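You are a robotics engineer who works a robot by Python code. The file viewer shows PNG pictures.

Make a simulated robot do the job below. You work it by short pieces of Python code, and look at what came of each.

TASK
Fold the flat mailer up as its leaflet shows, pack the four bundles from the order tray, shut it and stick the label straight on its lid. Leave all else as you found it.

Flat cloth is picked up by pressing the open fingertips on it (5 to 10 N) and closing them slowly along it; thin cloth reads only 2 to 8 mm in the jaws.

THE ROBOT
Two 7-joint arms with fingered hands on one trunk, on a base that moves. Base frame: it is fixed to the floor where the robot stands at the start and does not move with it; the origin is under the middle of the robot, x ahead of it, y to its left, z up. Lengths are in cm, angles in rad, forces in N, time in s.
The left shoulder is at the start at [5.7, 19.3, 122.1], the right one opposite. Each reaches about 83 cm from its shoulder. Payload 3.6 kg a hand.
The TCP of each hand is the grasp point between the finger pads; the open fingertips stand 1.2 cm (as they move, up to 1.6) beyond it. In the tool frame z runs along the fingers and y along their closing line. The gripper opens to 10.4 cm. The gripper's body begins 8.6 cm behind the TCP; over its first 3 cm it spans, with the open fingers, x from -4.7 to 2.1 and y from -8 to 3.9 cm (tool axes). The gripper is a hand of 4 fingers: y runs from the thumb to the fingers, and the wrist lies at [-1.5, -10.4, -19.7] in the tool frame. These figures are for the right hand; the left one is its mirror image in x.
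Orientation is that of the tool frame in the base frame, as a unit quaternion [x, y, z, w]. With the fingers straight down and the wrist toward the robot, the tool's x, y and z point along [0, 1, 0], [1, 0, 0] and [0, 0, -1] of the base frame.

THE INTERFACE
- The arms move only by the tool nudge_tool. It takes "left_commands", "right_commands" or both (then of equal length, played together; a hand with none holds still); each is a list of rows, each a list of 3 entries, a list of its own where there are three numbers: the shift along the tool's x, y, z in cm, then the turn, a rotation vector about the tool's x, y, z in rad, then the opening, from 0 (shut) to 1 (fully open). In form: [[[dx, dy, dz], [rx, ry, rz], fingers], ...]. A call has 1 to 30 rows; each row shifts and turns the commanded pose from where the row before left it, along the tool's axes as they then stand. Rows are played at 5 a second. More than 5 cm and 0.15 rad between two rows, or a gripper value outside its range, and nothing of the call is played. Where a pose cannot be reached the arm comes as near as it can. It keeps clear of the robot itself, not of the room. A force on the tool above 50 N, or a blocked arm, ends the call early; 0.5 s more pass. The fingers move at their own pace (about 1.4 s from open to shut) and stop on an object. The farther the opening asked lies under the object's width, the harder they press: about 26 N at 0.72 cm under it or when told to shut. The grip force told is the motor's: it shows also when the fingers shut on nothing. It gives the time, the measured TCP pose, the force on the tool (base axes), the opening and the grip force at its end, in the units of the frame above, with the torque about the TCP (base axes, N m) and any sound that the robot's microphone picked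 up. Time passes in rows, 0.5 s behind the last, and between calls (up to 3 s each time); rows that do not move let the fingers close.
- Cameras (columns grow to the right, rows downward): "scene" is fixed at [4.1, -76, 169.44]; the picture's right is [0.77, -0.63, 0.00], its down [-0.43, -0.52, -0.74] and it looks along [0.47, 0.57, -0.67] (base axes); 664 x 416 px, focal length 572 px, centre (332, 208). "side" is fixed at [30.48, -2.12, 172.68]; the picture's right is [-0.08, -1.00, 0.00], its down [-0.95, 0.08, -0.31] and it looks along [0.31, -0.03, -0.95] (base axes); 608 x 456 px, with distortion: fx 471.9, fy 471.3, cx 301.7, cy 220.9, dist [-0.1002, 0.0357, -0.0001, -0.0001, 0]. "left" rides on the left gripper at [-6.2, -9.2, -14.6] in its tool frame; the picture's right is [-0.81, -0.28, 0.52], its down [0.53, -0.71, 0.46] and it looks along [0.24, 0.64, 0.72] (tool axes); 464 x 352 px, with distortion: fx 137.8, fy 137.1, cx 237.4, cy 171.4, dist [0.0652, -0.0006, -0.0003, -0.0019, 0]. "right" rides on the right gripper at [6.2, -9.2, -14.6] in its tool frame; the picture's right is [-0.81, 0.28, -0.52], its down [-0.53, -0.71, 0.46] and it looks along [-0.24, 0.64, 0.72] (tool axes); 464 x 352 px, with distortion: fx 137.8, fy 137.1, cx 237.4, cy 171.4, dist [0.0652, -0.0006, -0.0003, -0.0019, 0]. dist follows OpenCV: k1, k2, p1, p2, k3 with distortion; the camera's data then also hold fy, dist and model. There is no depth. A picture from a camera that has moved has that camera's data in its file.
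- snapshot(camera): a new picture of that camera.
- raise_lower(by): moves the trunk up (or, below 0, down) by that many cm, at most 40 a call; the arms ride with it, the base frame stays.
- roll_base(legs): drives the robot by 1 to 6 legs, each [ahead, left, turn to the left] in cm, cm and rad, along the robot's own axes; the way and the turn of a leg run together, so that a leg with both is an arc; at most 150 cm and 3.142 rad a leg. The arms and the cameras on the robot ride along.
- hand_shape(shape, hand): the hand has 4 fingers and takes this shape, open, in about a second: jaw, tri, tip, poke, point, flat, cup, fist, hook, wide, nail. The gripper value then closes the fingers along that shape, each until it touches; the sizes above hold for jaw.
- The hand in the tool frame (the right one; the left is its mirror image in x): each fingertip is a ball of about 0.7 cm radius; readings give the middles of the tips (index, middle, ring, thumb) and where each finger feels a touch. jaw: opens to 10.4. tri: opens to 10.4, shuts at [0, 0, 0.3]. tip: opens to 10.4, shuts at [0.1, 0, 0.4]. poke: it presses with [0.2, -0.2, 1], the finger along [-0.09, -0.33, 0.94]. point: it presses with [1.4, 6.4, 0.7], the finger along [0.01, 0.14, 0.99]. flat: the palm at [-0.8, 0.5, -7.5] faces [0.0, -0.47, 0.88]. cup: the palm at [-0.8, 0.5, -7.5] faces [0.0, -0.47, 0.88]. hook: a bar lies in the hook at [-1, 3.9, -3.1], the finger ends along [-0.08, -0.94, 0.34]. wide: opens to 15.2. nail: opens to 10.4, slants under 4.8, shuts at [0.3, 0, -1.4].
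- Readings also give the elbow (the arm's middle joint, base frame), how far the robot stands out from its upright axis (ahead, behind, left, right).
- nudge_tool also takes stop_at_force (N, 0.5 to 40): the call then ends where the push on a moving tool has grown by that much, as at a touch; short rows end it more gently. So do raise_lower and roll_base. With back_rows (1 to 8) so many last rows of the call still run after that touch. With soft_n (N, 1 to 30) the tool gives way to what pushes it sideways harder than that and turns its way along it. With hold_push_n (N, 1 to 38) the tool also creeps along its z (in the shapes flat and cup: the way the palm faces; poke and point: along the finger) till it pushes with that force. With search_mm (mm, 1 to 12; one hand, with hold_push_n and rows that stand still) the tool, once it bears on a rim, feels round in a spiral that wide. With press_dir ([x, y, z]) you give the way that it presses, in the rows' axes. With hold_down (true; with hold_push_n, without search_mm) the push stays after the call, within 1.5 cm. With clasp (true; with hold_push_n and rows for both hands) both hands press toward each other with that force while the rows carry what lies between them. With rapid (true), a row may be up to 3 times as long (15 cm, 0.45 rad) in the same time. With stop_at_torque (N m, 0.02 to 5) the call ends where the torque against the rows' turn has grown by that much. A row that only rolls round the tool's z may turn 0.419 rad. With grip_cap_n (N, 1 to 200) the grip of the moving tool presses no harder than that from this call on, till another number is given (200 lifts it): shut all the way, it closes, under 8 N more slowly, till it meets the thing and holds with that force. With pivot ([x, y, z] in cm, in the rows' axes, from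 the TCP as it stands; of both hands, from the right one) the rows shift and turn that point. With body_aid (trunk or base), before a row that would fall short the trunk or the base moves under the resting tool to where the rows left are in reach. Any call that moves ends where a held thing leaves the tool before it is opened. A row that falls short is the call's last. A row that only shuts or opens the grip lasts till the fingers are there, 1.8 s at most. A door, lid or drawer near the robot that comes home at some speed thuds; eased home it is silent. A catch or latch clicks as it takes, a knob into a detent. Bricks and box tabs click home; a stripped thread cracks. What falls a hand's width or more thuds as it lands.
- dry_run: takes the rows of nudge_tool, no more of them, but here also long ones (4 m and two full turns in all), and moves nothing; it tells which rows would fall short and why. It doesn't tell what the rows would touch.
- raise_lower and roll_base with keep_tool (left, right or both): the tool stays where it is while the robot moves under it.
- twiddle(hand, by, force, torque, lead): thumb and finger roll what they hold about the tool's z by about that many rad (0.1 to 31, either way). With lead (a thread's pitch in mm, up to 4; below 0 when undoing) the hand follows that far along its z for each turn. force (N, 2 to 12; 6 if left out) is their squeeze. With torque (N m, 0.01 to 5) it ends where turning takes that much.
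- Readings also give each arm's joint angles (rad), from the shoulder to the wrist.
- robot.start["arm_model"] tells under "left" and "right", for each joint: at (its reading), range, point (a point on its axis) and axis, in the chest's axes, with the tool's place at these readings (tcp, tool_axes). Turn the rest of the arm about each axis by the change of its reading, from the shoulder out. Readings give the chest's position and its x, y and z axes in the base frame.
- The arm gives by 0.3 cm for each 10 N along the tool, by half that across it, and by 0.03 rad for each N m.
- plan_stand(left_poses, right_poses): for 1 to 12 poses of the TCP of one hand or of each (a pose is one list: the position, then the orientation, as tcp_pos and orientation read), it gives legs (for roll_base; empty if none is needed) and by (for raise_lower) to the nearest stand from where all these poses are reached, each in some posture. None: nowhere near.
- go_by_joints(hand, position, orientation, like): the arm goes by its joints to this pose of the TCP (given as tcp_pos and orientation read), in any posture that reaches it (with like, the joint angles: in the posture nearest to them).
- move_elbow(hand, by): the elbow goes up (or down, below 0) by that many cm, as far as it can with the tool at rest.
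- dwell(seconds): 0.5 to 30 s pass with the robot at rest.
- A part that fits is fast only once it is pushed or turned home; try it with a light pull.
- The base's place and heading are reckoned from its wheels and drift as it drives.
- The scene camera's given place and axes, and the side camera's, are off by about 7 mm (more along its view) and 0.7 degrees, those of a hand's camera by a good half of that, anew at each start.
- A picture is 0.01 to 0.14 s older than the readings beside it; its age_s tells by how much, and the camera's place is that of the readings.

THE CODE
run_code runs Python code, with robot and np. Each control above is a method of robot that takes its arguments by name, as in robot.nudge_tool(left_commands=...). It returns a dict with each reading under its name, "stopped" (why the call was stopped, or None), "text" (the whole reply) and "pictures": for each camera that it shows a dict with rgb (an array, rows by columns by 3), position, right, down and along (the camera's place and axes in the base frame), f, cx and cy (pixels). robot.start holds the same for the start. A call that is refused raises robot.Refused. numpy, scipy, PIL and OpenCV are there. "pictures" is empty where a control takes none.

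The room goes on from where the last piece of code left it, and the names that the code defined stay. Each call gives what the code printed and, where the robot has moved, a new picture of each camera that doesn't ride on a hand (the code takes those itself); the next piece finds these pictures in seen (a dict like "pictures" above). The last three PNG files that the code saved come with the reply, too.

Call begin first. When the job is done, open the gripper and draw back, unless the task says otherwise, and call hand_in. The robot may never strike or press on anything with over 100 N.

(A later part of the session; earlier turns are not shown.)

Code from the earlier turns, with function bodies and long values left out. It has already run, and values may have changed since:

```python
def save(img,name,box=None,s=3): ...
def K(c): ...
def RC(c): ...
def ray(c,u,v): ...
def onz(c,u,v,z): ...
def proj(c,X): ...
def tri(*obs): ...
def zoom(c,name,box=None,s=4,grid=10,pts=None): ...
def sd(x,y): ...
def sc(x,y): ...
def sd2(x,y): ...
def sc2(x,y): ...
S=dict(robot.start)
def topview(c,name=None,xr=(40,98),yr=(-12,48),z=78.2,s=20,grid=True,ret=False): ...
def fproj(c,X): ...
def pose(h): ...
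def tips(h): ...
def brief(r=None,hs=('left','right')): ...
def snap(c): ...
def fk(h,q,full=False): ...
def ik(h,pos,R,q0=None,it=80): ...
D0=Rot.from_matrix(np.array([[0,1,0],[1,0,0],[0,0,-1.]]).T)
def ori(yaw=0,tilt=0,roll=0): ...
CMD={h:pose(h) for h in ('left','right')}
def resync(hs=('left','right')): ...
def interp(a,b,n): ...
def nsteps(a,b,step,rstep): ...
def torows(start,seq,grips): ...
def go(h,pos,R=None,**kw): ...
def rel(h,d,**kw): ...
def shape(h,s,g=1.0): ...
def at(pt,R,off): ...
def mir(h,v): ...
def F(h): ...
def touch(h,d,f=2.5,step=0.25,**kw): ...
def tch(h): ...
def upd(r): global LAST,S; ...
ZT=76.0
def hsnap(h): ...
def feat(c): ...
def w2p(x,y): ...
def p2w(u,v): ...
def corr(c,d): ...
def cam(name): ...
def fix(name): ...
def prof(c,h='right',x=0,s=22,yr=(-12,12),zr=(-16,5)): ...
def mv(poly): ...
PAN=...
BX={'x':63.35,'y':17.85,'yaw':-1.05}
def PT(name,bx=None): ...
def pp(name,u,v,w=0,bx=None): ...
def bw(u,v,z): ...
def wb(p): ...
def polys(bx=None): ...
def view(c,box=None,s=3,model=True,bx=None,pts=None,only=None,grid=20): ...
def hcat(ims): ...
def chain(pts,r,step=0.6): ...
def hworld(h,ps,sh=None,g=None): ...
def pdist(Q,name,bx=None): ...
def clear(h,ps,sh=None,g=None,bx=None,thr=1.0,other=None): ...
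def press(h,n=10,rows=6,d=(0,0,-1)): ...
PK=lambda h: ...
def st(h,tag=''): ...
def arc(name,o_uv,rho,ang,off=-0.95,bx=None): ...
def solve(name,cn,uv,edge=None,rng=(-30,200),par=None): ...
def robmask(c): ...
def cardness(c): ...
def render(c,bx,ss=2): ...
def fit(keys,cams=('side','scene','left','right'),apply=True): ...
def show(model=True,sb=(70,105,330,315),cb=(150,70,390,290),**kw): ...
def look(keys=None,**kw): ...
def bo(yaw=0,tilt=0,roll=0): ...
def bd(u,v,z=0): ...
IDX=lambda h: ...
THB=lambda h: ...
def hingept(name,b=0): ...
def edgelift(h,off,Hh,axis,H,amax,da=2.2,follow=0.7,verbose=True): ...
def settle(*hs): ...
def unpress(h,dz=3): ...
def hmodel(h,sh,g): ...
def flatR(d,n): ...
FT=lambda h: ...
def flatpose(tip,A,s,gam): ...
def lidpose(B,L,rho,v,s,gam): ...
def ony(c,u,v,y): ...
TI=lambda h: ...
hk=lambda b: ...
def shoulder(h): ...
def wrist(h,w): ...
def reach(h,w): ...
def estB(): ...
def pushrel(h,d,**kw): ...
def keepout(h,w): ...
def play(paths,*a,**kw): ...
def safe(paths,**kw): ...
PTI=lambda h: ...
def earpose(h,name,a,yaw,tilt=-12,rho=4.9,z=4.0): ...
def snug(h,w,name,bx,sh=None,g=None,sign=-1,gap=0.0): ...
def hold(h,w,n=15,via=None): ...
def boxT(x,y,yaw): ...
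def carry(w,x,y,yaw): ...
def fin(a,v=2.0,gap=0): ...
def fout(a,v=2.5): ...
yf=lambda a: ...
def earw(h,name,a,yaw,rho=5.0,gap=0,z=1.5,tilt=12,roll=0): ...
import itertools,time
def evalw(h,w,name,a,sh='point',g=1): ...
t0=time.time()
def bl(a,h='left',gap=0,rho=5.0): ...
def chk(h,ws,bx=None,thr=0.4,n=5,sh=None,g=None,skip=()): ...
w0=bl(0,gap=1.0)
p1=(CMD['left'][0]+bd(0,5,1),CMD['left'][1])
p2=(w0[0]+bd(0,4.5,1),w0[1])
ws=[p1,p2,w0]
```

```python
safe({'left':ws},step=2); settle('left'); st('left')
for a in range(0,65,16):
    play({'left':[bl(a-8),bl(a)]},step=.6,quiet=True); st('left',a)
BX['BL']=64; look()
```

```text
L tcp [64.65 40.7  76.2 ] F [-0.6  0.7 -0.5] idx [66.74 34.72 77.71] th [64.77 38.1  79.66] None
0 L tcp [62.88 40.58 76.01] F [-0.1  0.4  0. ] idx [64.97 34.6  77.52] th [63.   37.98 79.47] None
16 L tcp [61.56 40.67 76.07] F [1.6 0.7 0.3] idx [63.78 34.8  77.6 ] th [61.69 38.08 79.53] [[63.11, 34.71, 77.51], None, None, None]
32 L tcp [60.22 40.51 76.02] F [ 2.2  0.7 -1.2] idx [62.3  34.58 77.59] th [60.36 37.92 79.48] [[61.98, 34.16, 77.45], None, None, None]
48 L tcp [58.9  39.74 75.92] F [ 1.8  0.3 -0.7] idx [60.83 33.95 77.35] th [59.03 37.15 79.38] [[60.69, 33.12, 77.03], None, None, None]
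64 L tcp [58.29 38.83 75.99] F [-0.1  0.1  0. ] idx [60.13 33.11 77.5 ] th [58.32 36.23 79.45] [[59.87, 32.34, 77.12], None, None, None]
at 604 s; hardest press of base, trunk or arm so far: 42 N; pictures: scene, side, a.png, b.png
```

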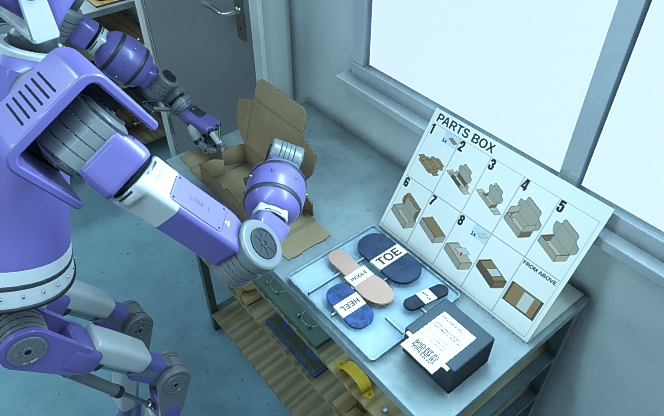

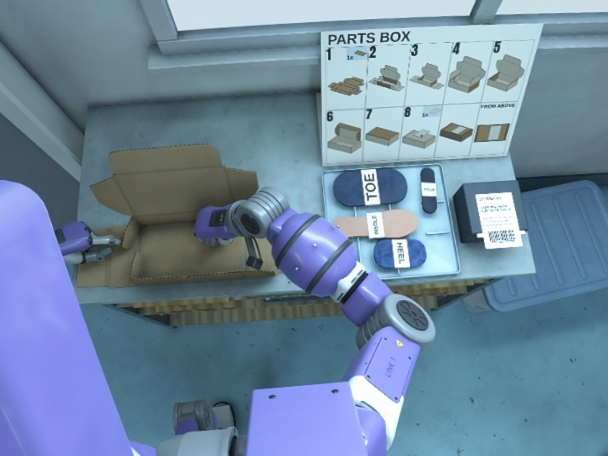

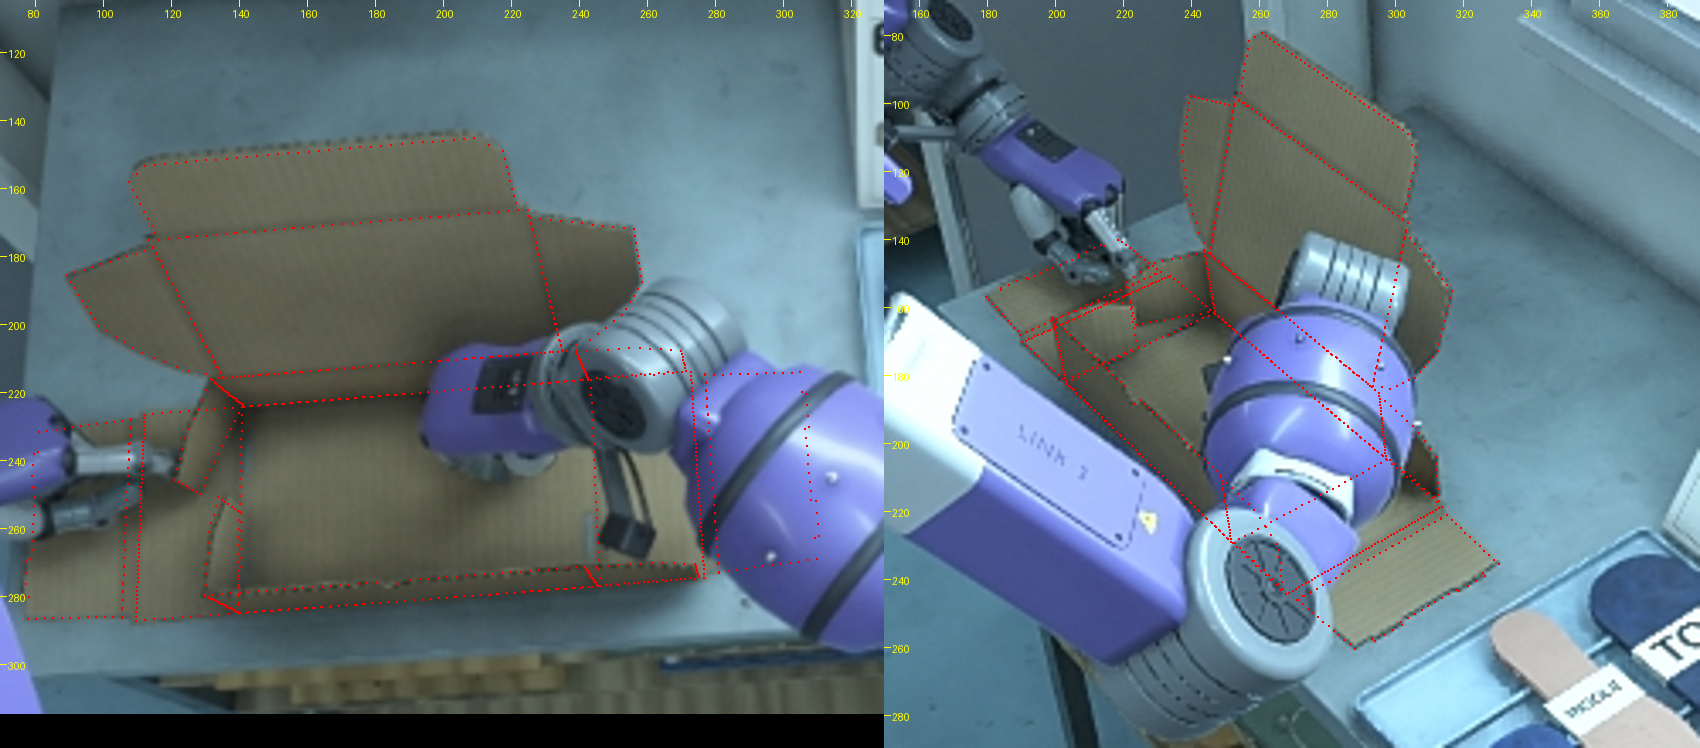

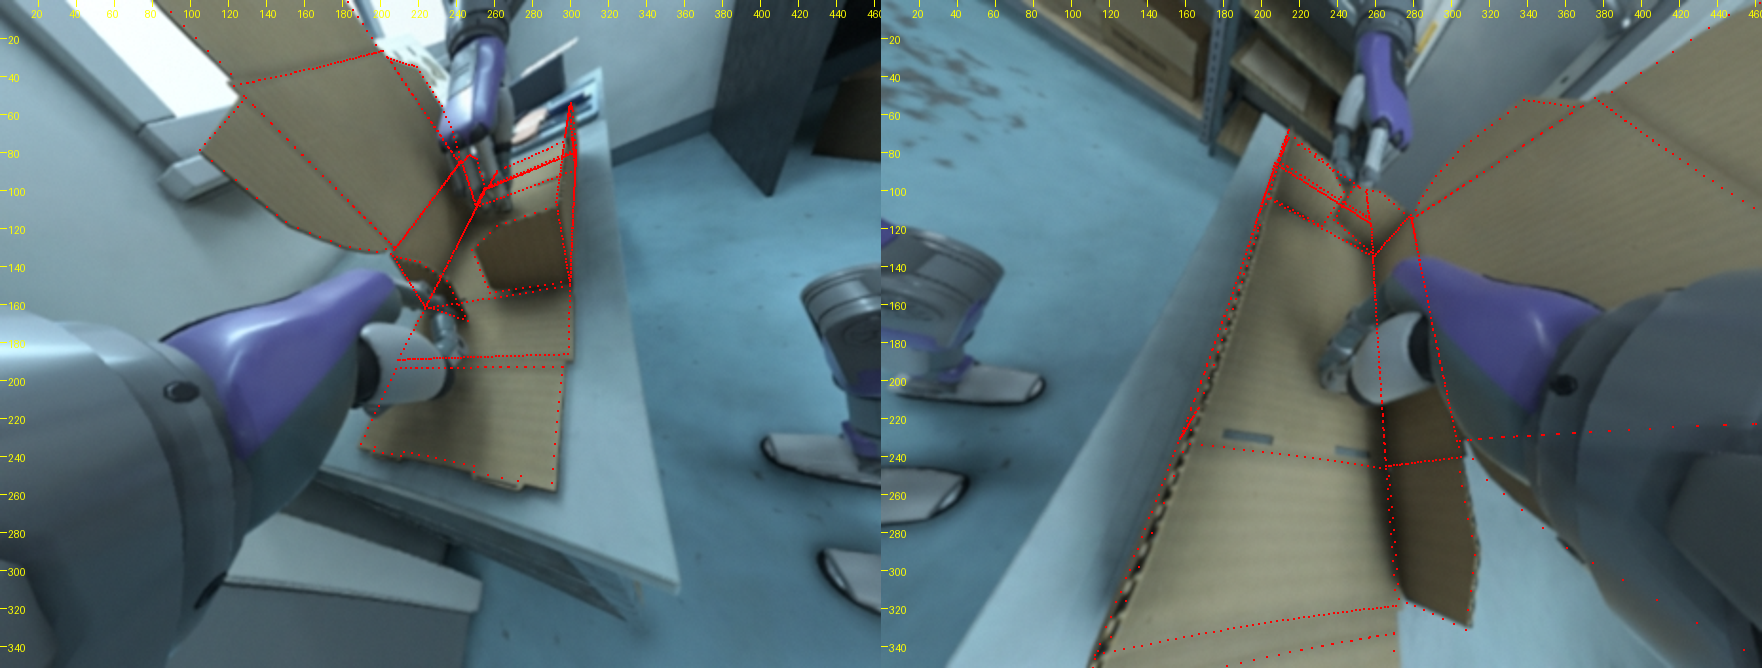

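```python
for a in range(80,129,16):
    play({'left':[bl(a-8),bl(a)]},step=.6,quiet=True); st('left',a)
    if np.linalg.norm(F('left'))>7: break
upd(robot.dwell(seconds=1.5))
play({'left':[bl(a) for a in (120,110,100,90,80,70)]},step=.8,quiet=True); st('left')
BX['BL']=91; look()
```

```text
80 L tcp [58.16 37.57 75.77] F [ 0.2  0.2 -0.5] idx [59.59 31.48 77.47] th [57.81 35.02 79.25] [[59.41, 30.56, 77.17], None, None, None]
96 L tcp [58.26 36.29 75.84] F [-1.1  0.2  0.7] idx [59.01 30.16 77.64] th [57.55 33.8  79.31] [[58.72, 29.38, 77.35], None, None, None]
112 L tcp [58.98 35.09 75.54] F [-1.1  1.   0.6] idx [59.18 28.89 77.42] th [57.93 32.71 79.  ] [[59.6, 28.33, 77.07], None, None, None]
128 L tcp [59.9  33.64 75.57] F [-0.6  1.4  1. ] idx [59.46 27.53 77.6 ] th [58.49 31.42 79.01] [[60.02, 26.72, 77.21], None, None, None]
 L tcp [58.01 38.33 76.  ] F [ 0.5  0.1 -0.3] idx [59.68 32.4  77.51] th [57.9  35.74 79.47] None
at 613 s; hardest press of base, trunk or arm so far: 42 N; pictures: scene, side, a.png, b.png
```

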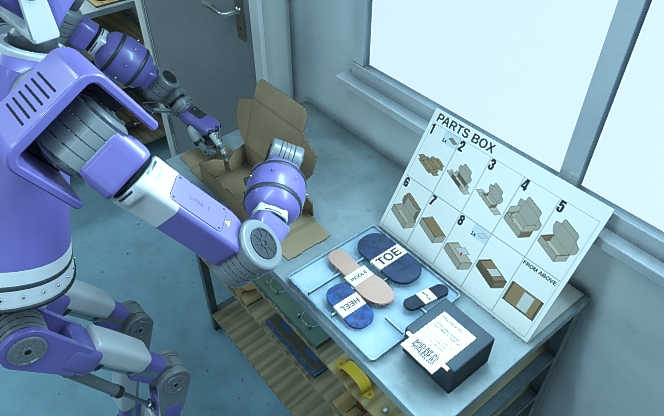

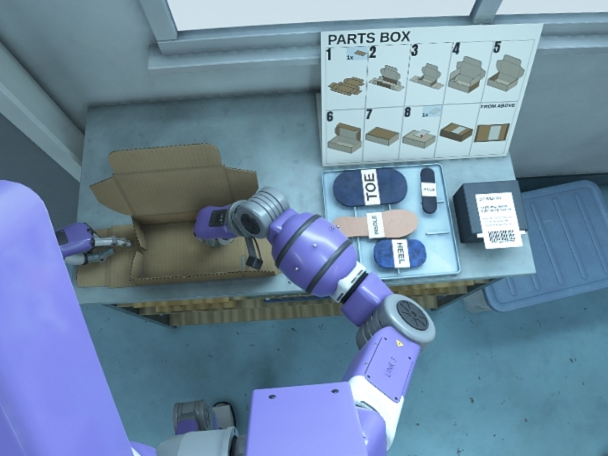

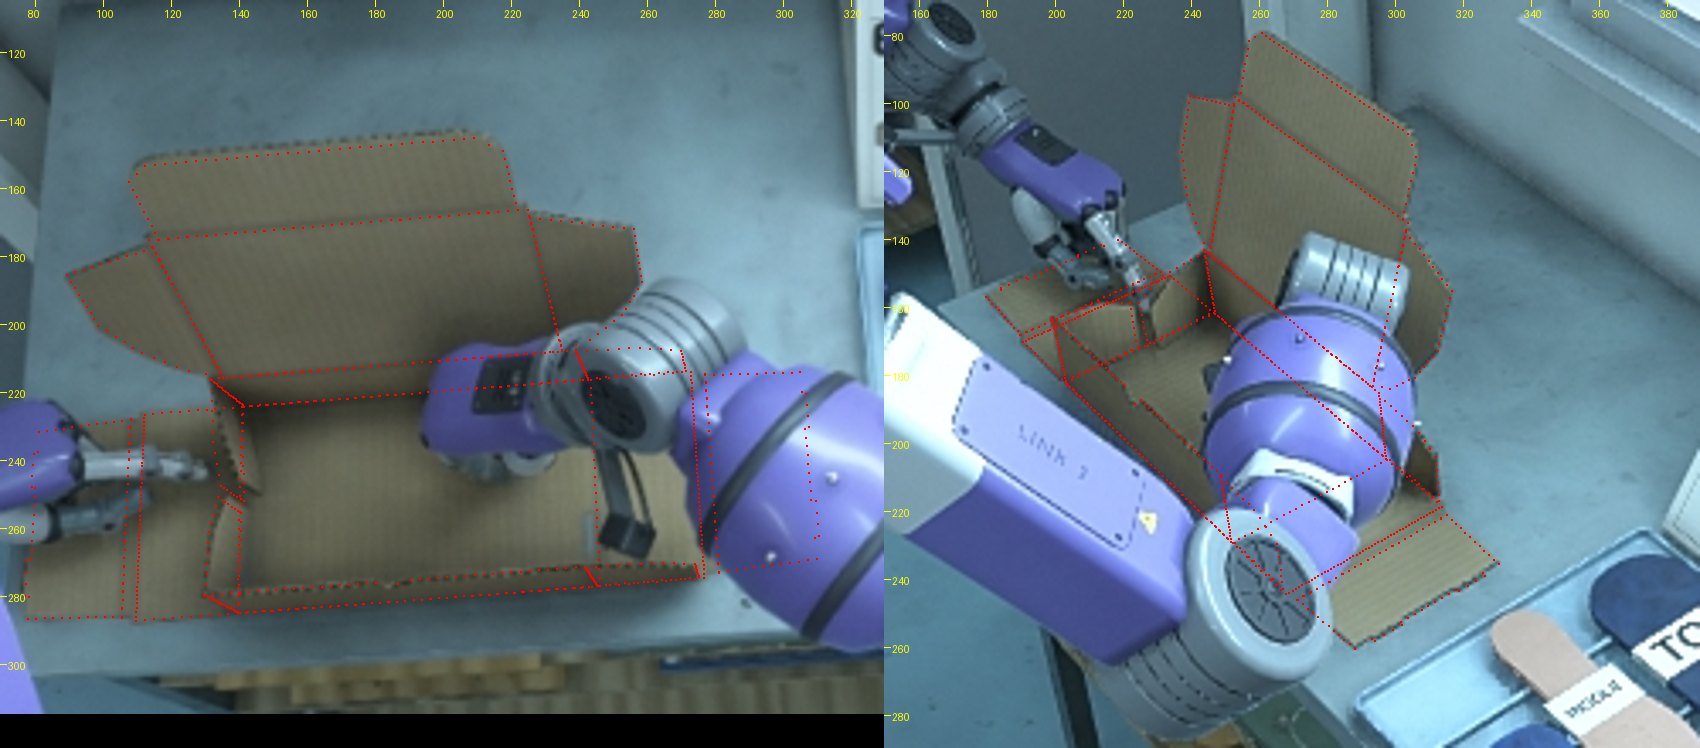

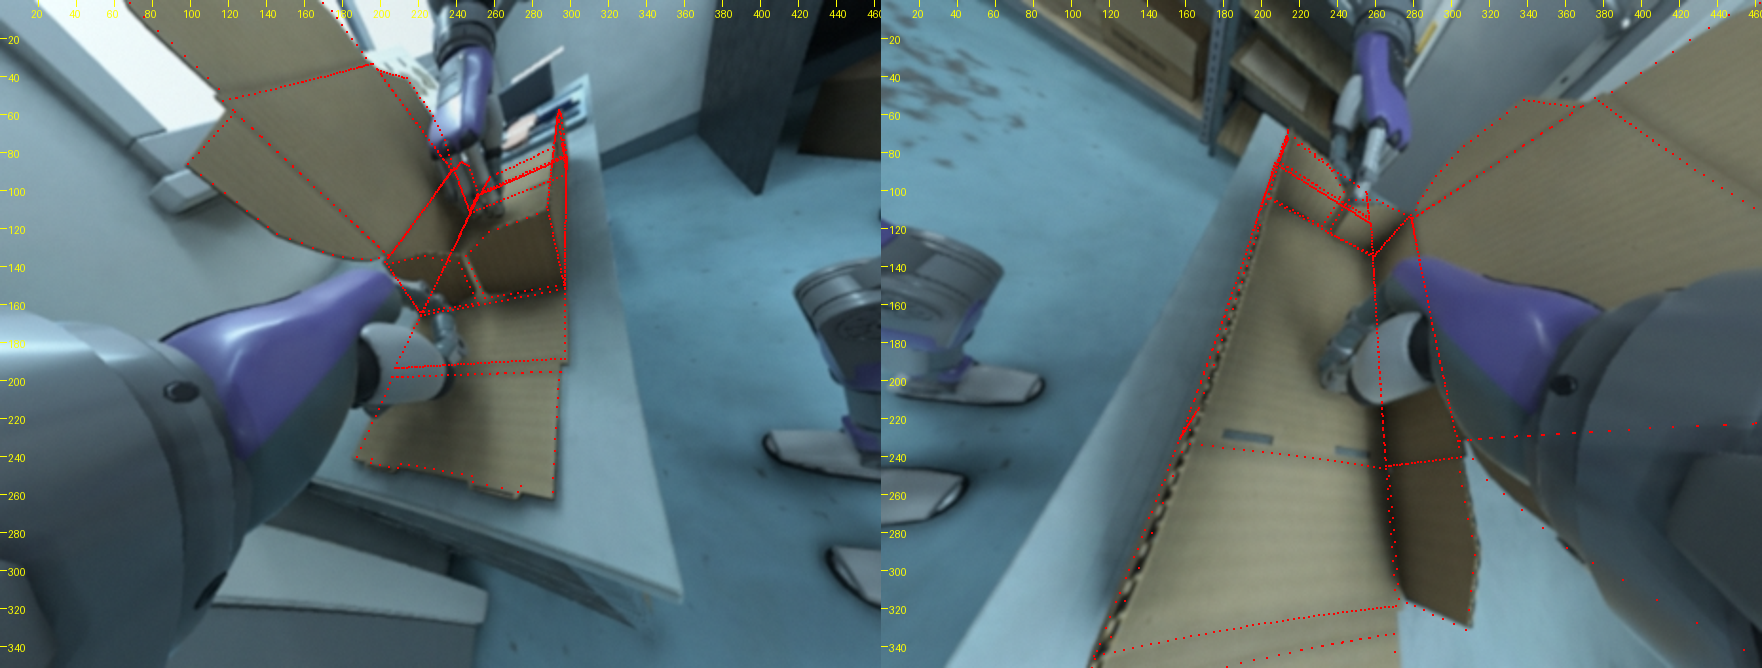

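```python
BX['BL']=100
safe({'left':[(CMD['left'][0]+bd(-1,3,1),CMD['left'][1]),(CMD['left'][0]+bd(-3,3,12),CMD['left'][1])]})
HR=CMD['right']; print('hold pose R',wb(HR[0]),(HR[1]*D0.inv()).as_euler('ZXY',degrees=True))
unpress('right',2); settle('right')
w=(CMD['right'][0]+[0,0,9],CMD['right'][1]); w2=(bw(-9,-20,12),bo(20,12))
print(chk('right',[w,w2],thr=1.0))
safe({'right':[w,w2]})
shape('right','point'); shape('left','jaw')
play({'left':[CMD['left']]},grip=0,quiet=True,grip_cap_n=8)
wl=(bw(0.8,4,1.5),bo(-75,0))
print(clear('left',wl,thr=1.5))
look()
```

```text
hold pose R [ 1.03 -6.16  1.34] [74.71  0.06 -0.45]
  ! off right 1.1 0.01
{'B-mid': (0.9, 0), 'Lid-mid': (0.9, 0)}
Traceback (most recent call last):
  File "code69", line 7, in <module>
    safe({'right':[w,w2]})
    ~~~~^^^^^^^^^^^^^^^^^^
  File "code50", line 22, in safe
    if 'every row' not in t: raise RuntimeError(t)
                             ^^^^^^^^^^^^^^^^^^^^^
RuntimeError: right hand would fall short: row 11 (row 11: joint 4 at its end (1 is at the shoulder); short by 1.4 cm and 0.07 rad; the last pose is in reach with the trunk moved by 5.0 cm; with body_aid the robot looks for a place from which the rows are in reach)
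right fingertips at the last pose, as now bent (base frame): [[48.8, -0.2, 87.7], [48.9, -1.9, 87.6], [49.5, -3.4, 88.0], [48.1, -1.0, 87.7]]
at 616 s; hardest press of base, trunk or arm so far: 42 N; pictures: scene, side
```

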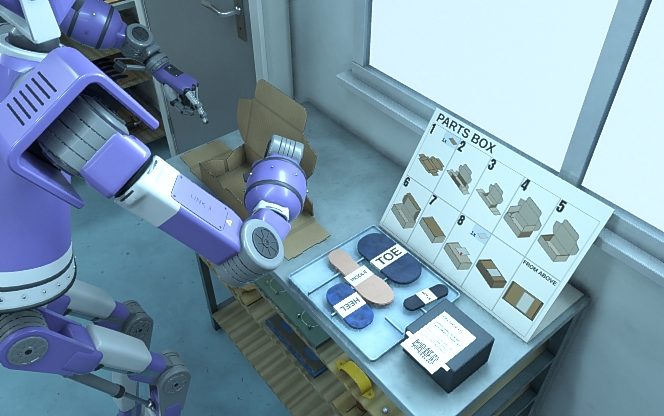

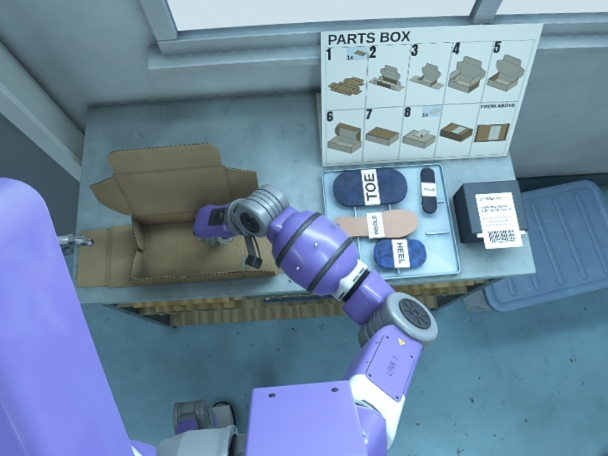

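```python
w=(CMD['right'][0]+[-.7,0,9],CMD['right'][1]); w2=(bw(-3,-22,11),bo(50,12))
print(reach('right',w2),chk('right',[w,w2],thr=1.0))
safe({'right':[w,w2]})
shape('right','point'); shape('left','jaw')
play({'left':[CMD['left']]},grip=0,quiet=True,grip_cap_n=8,hold=3)
wl=(bw(0.6,4,1.5),bo(-75,0))
print(clear('left',wl,thr=1.5))
print(chk('left',[(wl[0]+[0,0,10],wl[1]),wl],thr=1))
look()
```

```text
34.2 {}
{'base-mid': 0.1, 'base-thumb': 0.3, 'base-index': 0.1, 'B-mid': 0.8, 'Lid-mid': 0.8, 'table-mid': 0.4, 'table-thumb': 0.6, 'table-index': 0.4}
{'base-mid': (0.1, 1), 'base-thumb': (0.3, 1), 'base-index': (0.1, 1), 'B-mid': (0.8, 1), 'Lid-mid': (0.8, 1), 'table-mid': (0.4, 1), 'table-thumb': (0.6, 1), 'table-index': (0.4, 1)}
at 630 s; hardest press of base, trunk or arm so far: 42 N; pictures: scene, side, a.png, b.png
```

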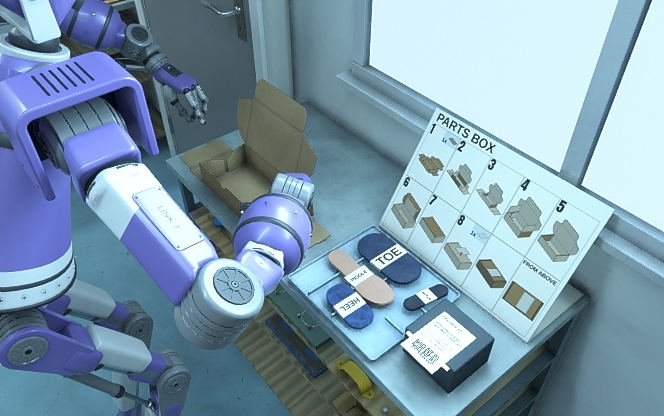

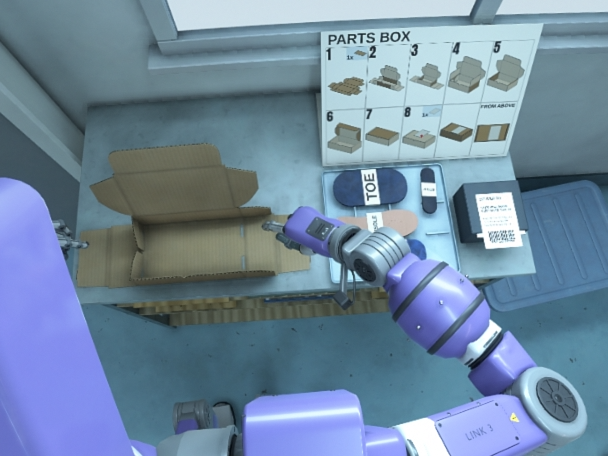

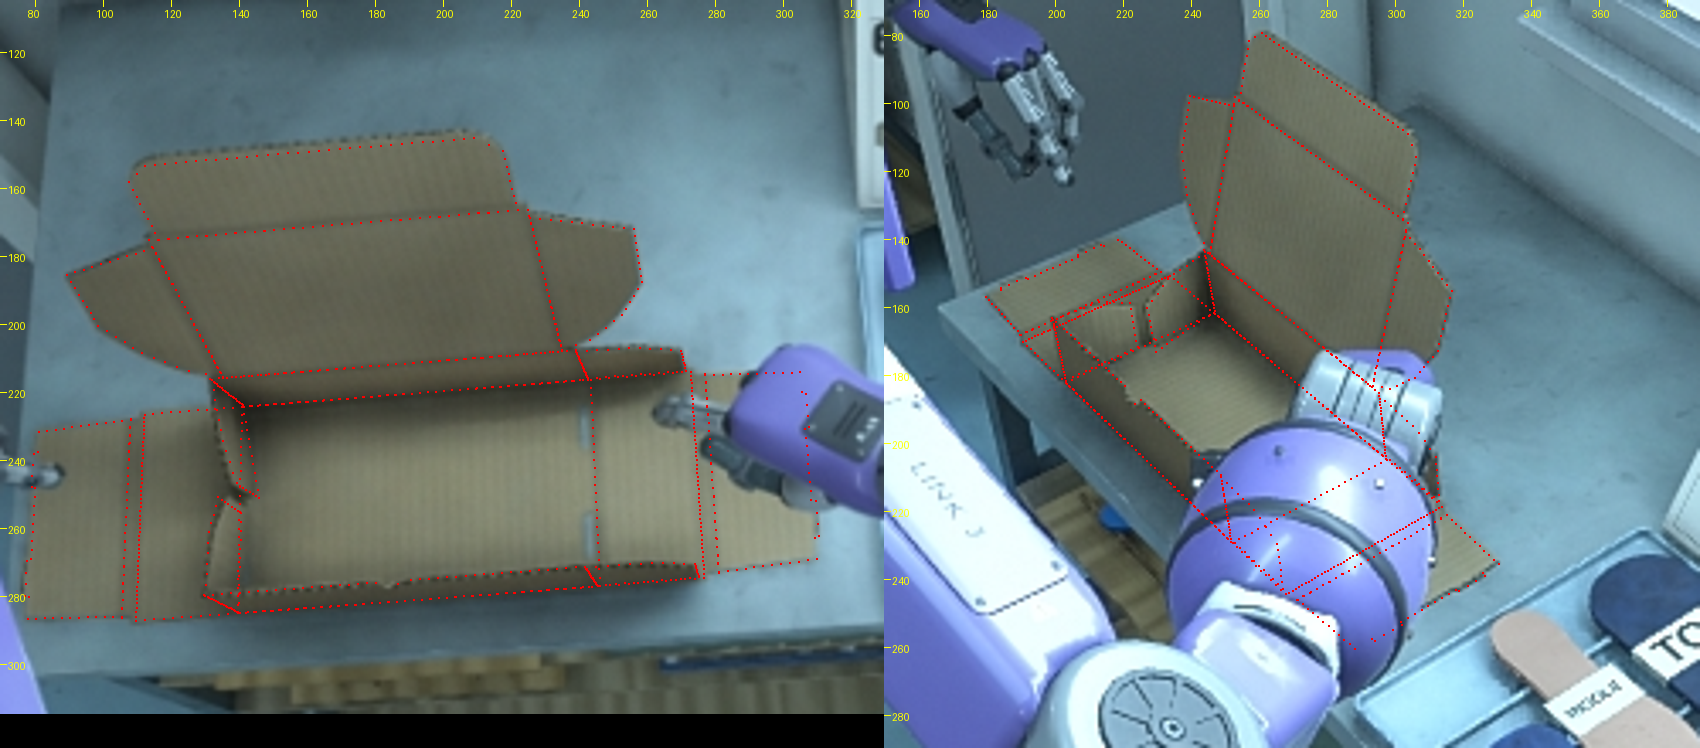

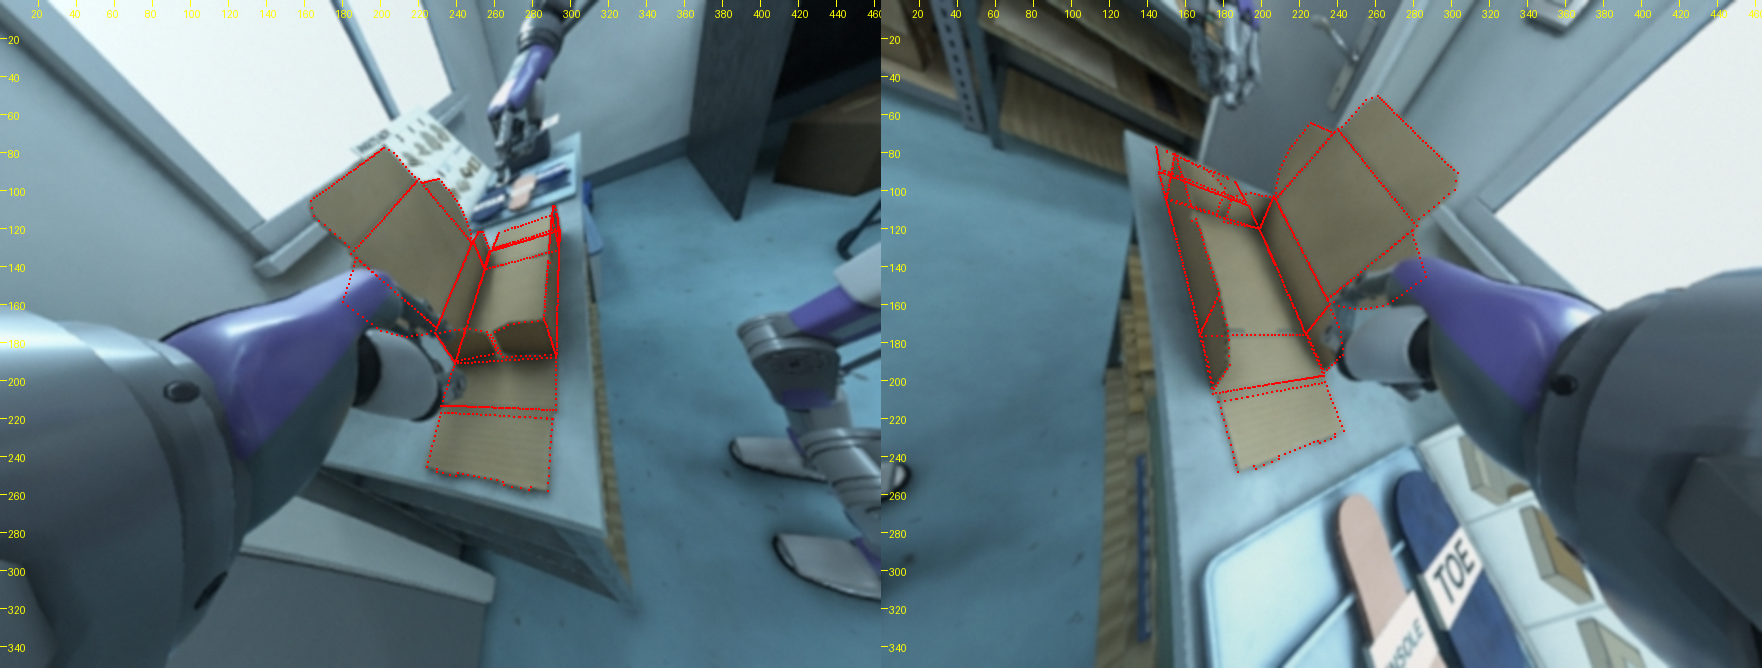

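```python
wl=(bw(0.2,3.5,1.5),bo(-75,0))
hold('left',wl,15)
def fr(a,gap=0): return earw('right','FR',a,20+.6*a,5.0,gap,1.6,12,0)
w0=fr(0,gap=1.2); ws=[(w0[0]+[-1,0,10],w0[1]),(w0[0]+[-1,0,0],w0[1]),w0]
print(chk('right',ws,thr=.8))
for a in (30,64,100,128): print(a,clear('right',fr(a),bx=dict(BX,FR=a),thr=.8,other=True),reach('right',fr(a)))
print(play({'right':ws+[fr(a) for a in range(0,129,16)]},dry=True))
```

```text
hold L tcp [57.95 22.49 77.36] F [-1.4  1.1 12.3] idx [58.7  17.65 76.85] th [57.87 21.99 77.36] [[58.44, 17.09, 76.32], [58.56, 22.67, 76.68], None, None]
{}
30 {'FR-index': 0.0, 'SR-index': 0.6, 'HH index/index': 15.6} 34.9
64 {'FR-index': -0.0, 'SR-index': 0.7, 'HH index/index': 13.2} 40.5
100 {'base-index': 0.7, 'FR-index': 0.0, 'SR-index': 0.7, 'HH index/index': 10.1} 46.2
128 {'base-index': 0.7, 'FR-index': -0.0, 'HH index/index': 7.9} 49.9
right hand would fall short: row 4, 5 (row 4: joint 4 at its end (1 is at the shoulder); short by 1.3 cm and 0.052 rad; another posture of the arm reaches the last pose; with body_aid the robot looks for a place from which the rows are in reach)
right fingertips at the last pose, as now bent (base frame): [[55.1, 10.3, 77.6], [58.3, 2.7, 81.8], [59.9, 2.4, 82.3], [55.1, 6.7, 79.6]]
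at 640 s; hardest press of base, trunk or arm so far: 42 N; pictures: scene, side
```

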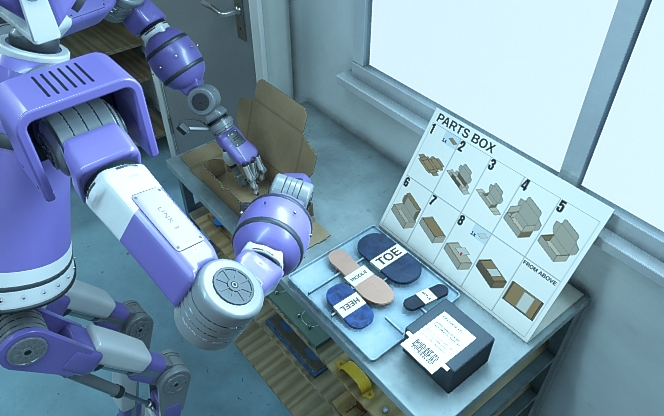

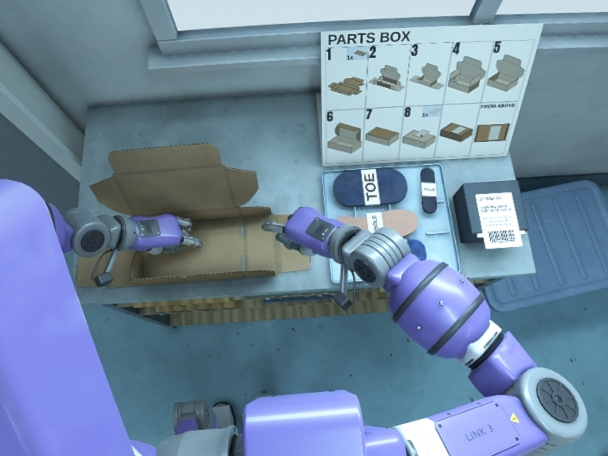

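```python
print(S['left_fingertips'],S['left_gripper_width'],S['left_grasp_force'],S['left_shape'])
wv=earw('right','FR',0,40,5.0,2,1.6,12,0)
ws=[(wv[0]+[0,-1,9],wv[1]),(wv[0]+[0,0,2],wv[1]),w0]
print(chk('right',ws,thr=.8))
safe({'right':ws},step=2); settle('right'); st('right')
for a in range(0,65,16):
    play({'right':[fr(a-8),fr(a)]},step=.6,quiet=True); st('right',a)
    if np.linalg.norm(F('right'))>7: break
BX['FR']=a; look()
```

```text
[[-0.49, 4.86, 0.6], [0.99, 0.12, 0.21], [2.79, 2.44, 0.02], [-0.2, 0.46, 0.01]] 1.97 8.1 jaw
{}
 R tcp [43.23 -0.28 76.24] F [ 0.2 -0.1  0. ] idx [48.5   3.01 77.6 ] th [44.9   2.27 79.5 ] None
0 R tcp [44.44 -0.12 76.42] F [0.6 0.  0.7] idx [49.71  3.17 77.78] th [46.11  2.43 79.68] None
16 R tcp [46.62 -1.27 76.27] F [-0.1  0.5 -0.7] idx [51.32  2.77 77.63] th [47.84  1.52 79.53] [[52.13, 2.96, 77.12], None, None, None]
32 R tcp [48.67 -1.55 76.29] F [-0.9 -0.5 -0.1] idx [52.51  3.35 77.49] th [49.38  1.42 79.54] [[53.34, 3.65, 77.09], None, None, None]
48 R tcp [50.74 -1.42 76.39] F [-1.4 -0.4  0.2] idx [53.86  4.06 77.73] th [50.96  1.62 79.65] [[54.47, 4.33, 77.36], None, None, None]
64 R tcp [52.68 -0.95 76.47] F [-1.4 -1.   0.1] idx [54.77  4.99 77.89] th [52.39  2.09 79.72] [[55.36, 5.44, 77.47], None, None, None]
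at 656 s; hardest press of base, trunk or arm so far: 42 N; pictures: scene, side, a.png, b.png
```

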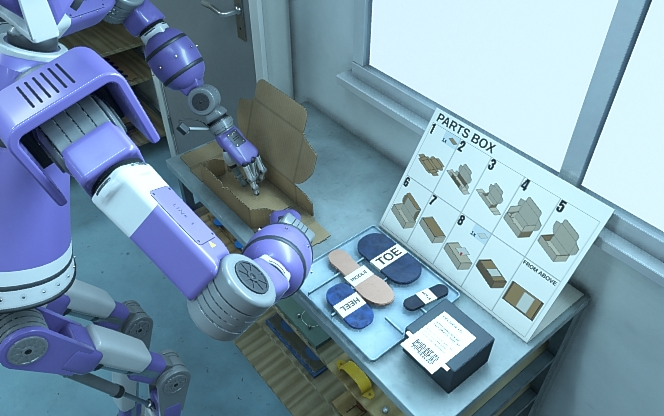

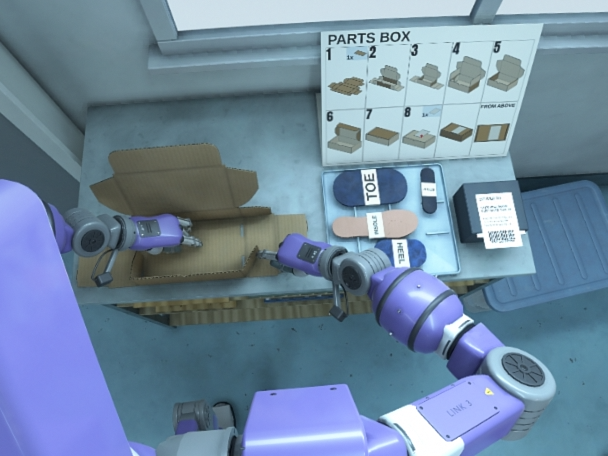

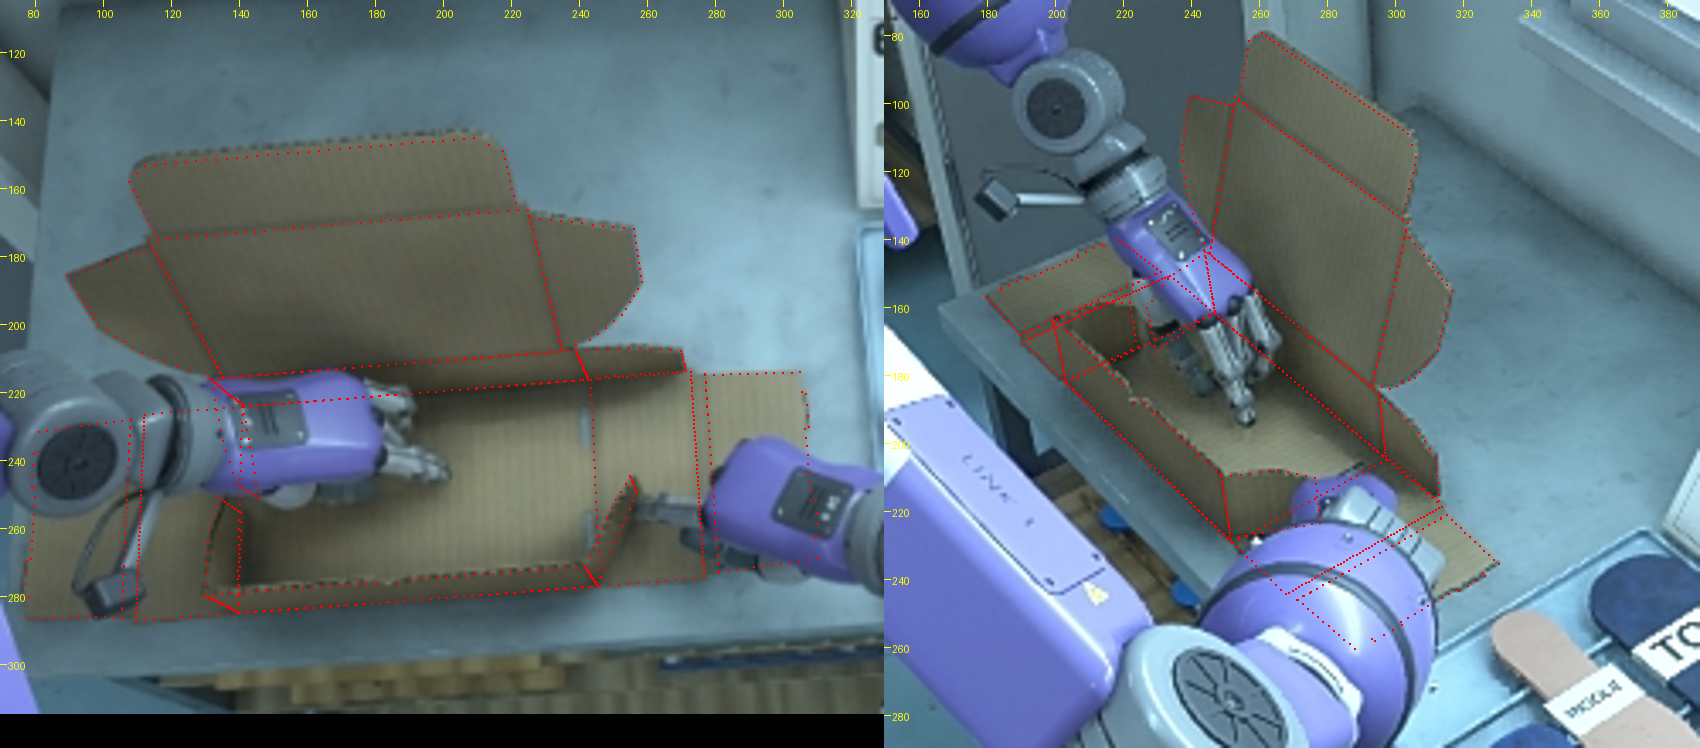

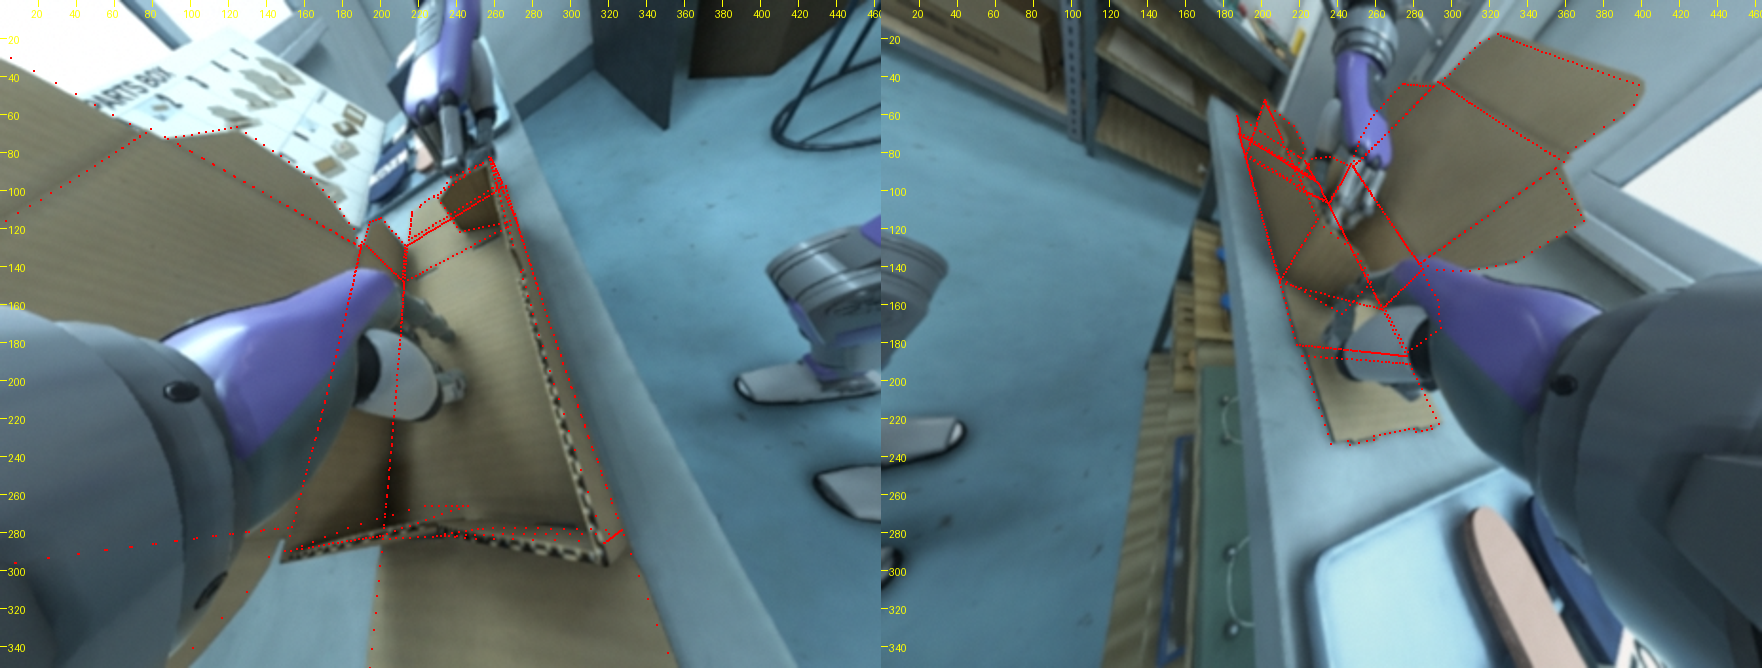

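```python
for a in (80,96,112,124):
    play({'right':[fr(a-7),fr(a)]},step=.6,quiet=True); st('right',a)
    if np.linalg.norm(F('right'))>7: break
upd(robot.dwell(seconds=1.5))
play({'right':[fr(a) for a in (115,105,95,85,75,70)]},step=.8,quiet=True); st('right')
BX['FR']=93
w0=bl(0,'right',gap=1.0)
p1=(CMD['right'][0]+bd(0,-5,1),CMD['right'][1]); p2=(w0[0]+bd(0,-4.5,1),w0[1])
ws=[p1,p2,w0]; print(chk('right',ws,thr=.8))
print([(reach('right',w),keepout('right',w)) for w in ws+[bl(a,'right') for a in (0,60,124)]])
print(play({'right':ws+[bl(a,'right') for a in range(0,129,16)]},dry=True,unsafe=True))
look()
```

```text
80 R tcp [54.36 -0.02 76.45] F [ 1.2 -0.9  0.5] idx [55.36  6.08 77.75] th [53.56  2.92 79.7 ] [[55.12, 6.95, 77.41], None, None, None]
96 R tcp [55.79  1.27 76.45] F [ 0.  -0.3  0.3] idx [55.74  7.45 77.73] th [54.5   4.04 79.69] [[55.49, 8.31, 77.34], None, None, None]
112 R tcp [56.64  2.72 76.38] F [-0.4 -1.5  0.3] idx [55.56  9.18 77.79] th [54.92  5.27 79.61] [[55.14, 9.74, 77.47], None, None, None]
124 R tcp [57.2   4.07 76.34] F [ 0.4 -0.4 -0.8] idx [55.46  9.85 77.46] th [55.18  6.37 79.58] [[54.96, 10.48, 77.13], None, None, None]
 R tcp [53.42 -0.74 76.43] F [-0.6 -0.9 -0.1] idx [55.2   5.37 77.77] th [52.97  2.27 79.69] None
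{}
[(42.5, []), (53.4, []), (52.5, []), (51.2, []), (47.3, []), (49.8, [])]
every row is in reach
right fingertips at the last pose, as now bent (base frame): [[59.5, 10.3, 77.5], [60.2, 1.6, 80.8], [61.7, 0.9, 81.2], [58.4, 6.6, 79.1]]
at 672 s; hardest press of base, trunk or arm so far: 42 N; pictures: scene, side, a.png, b.png
```

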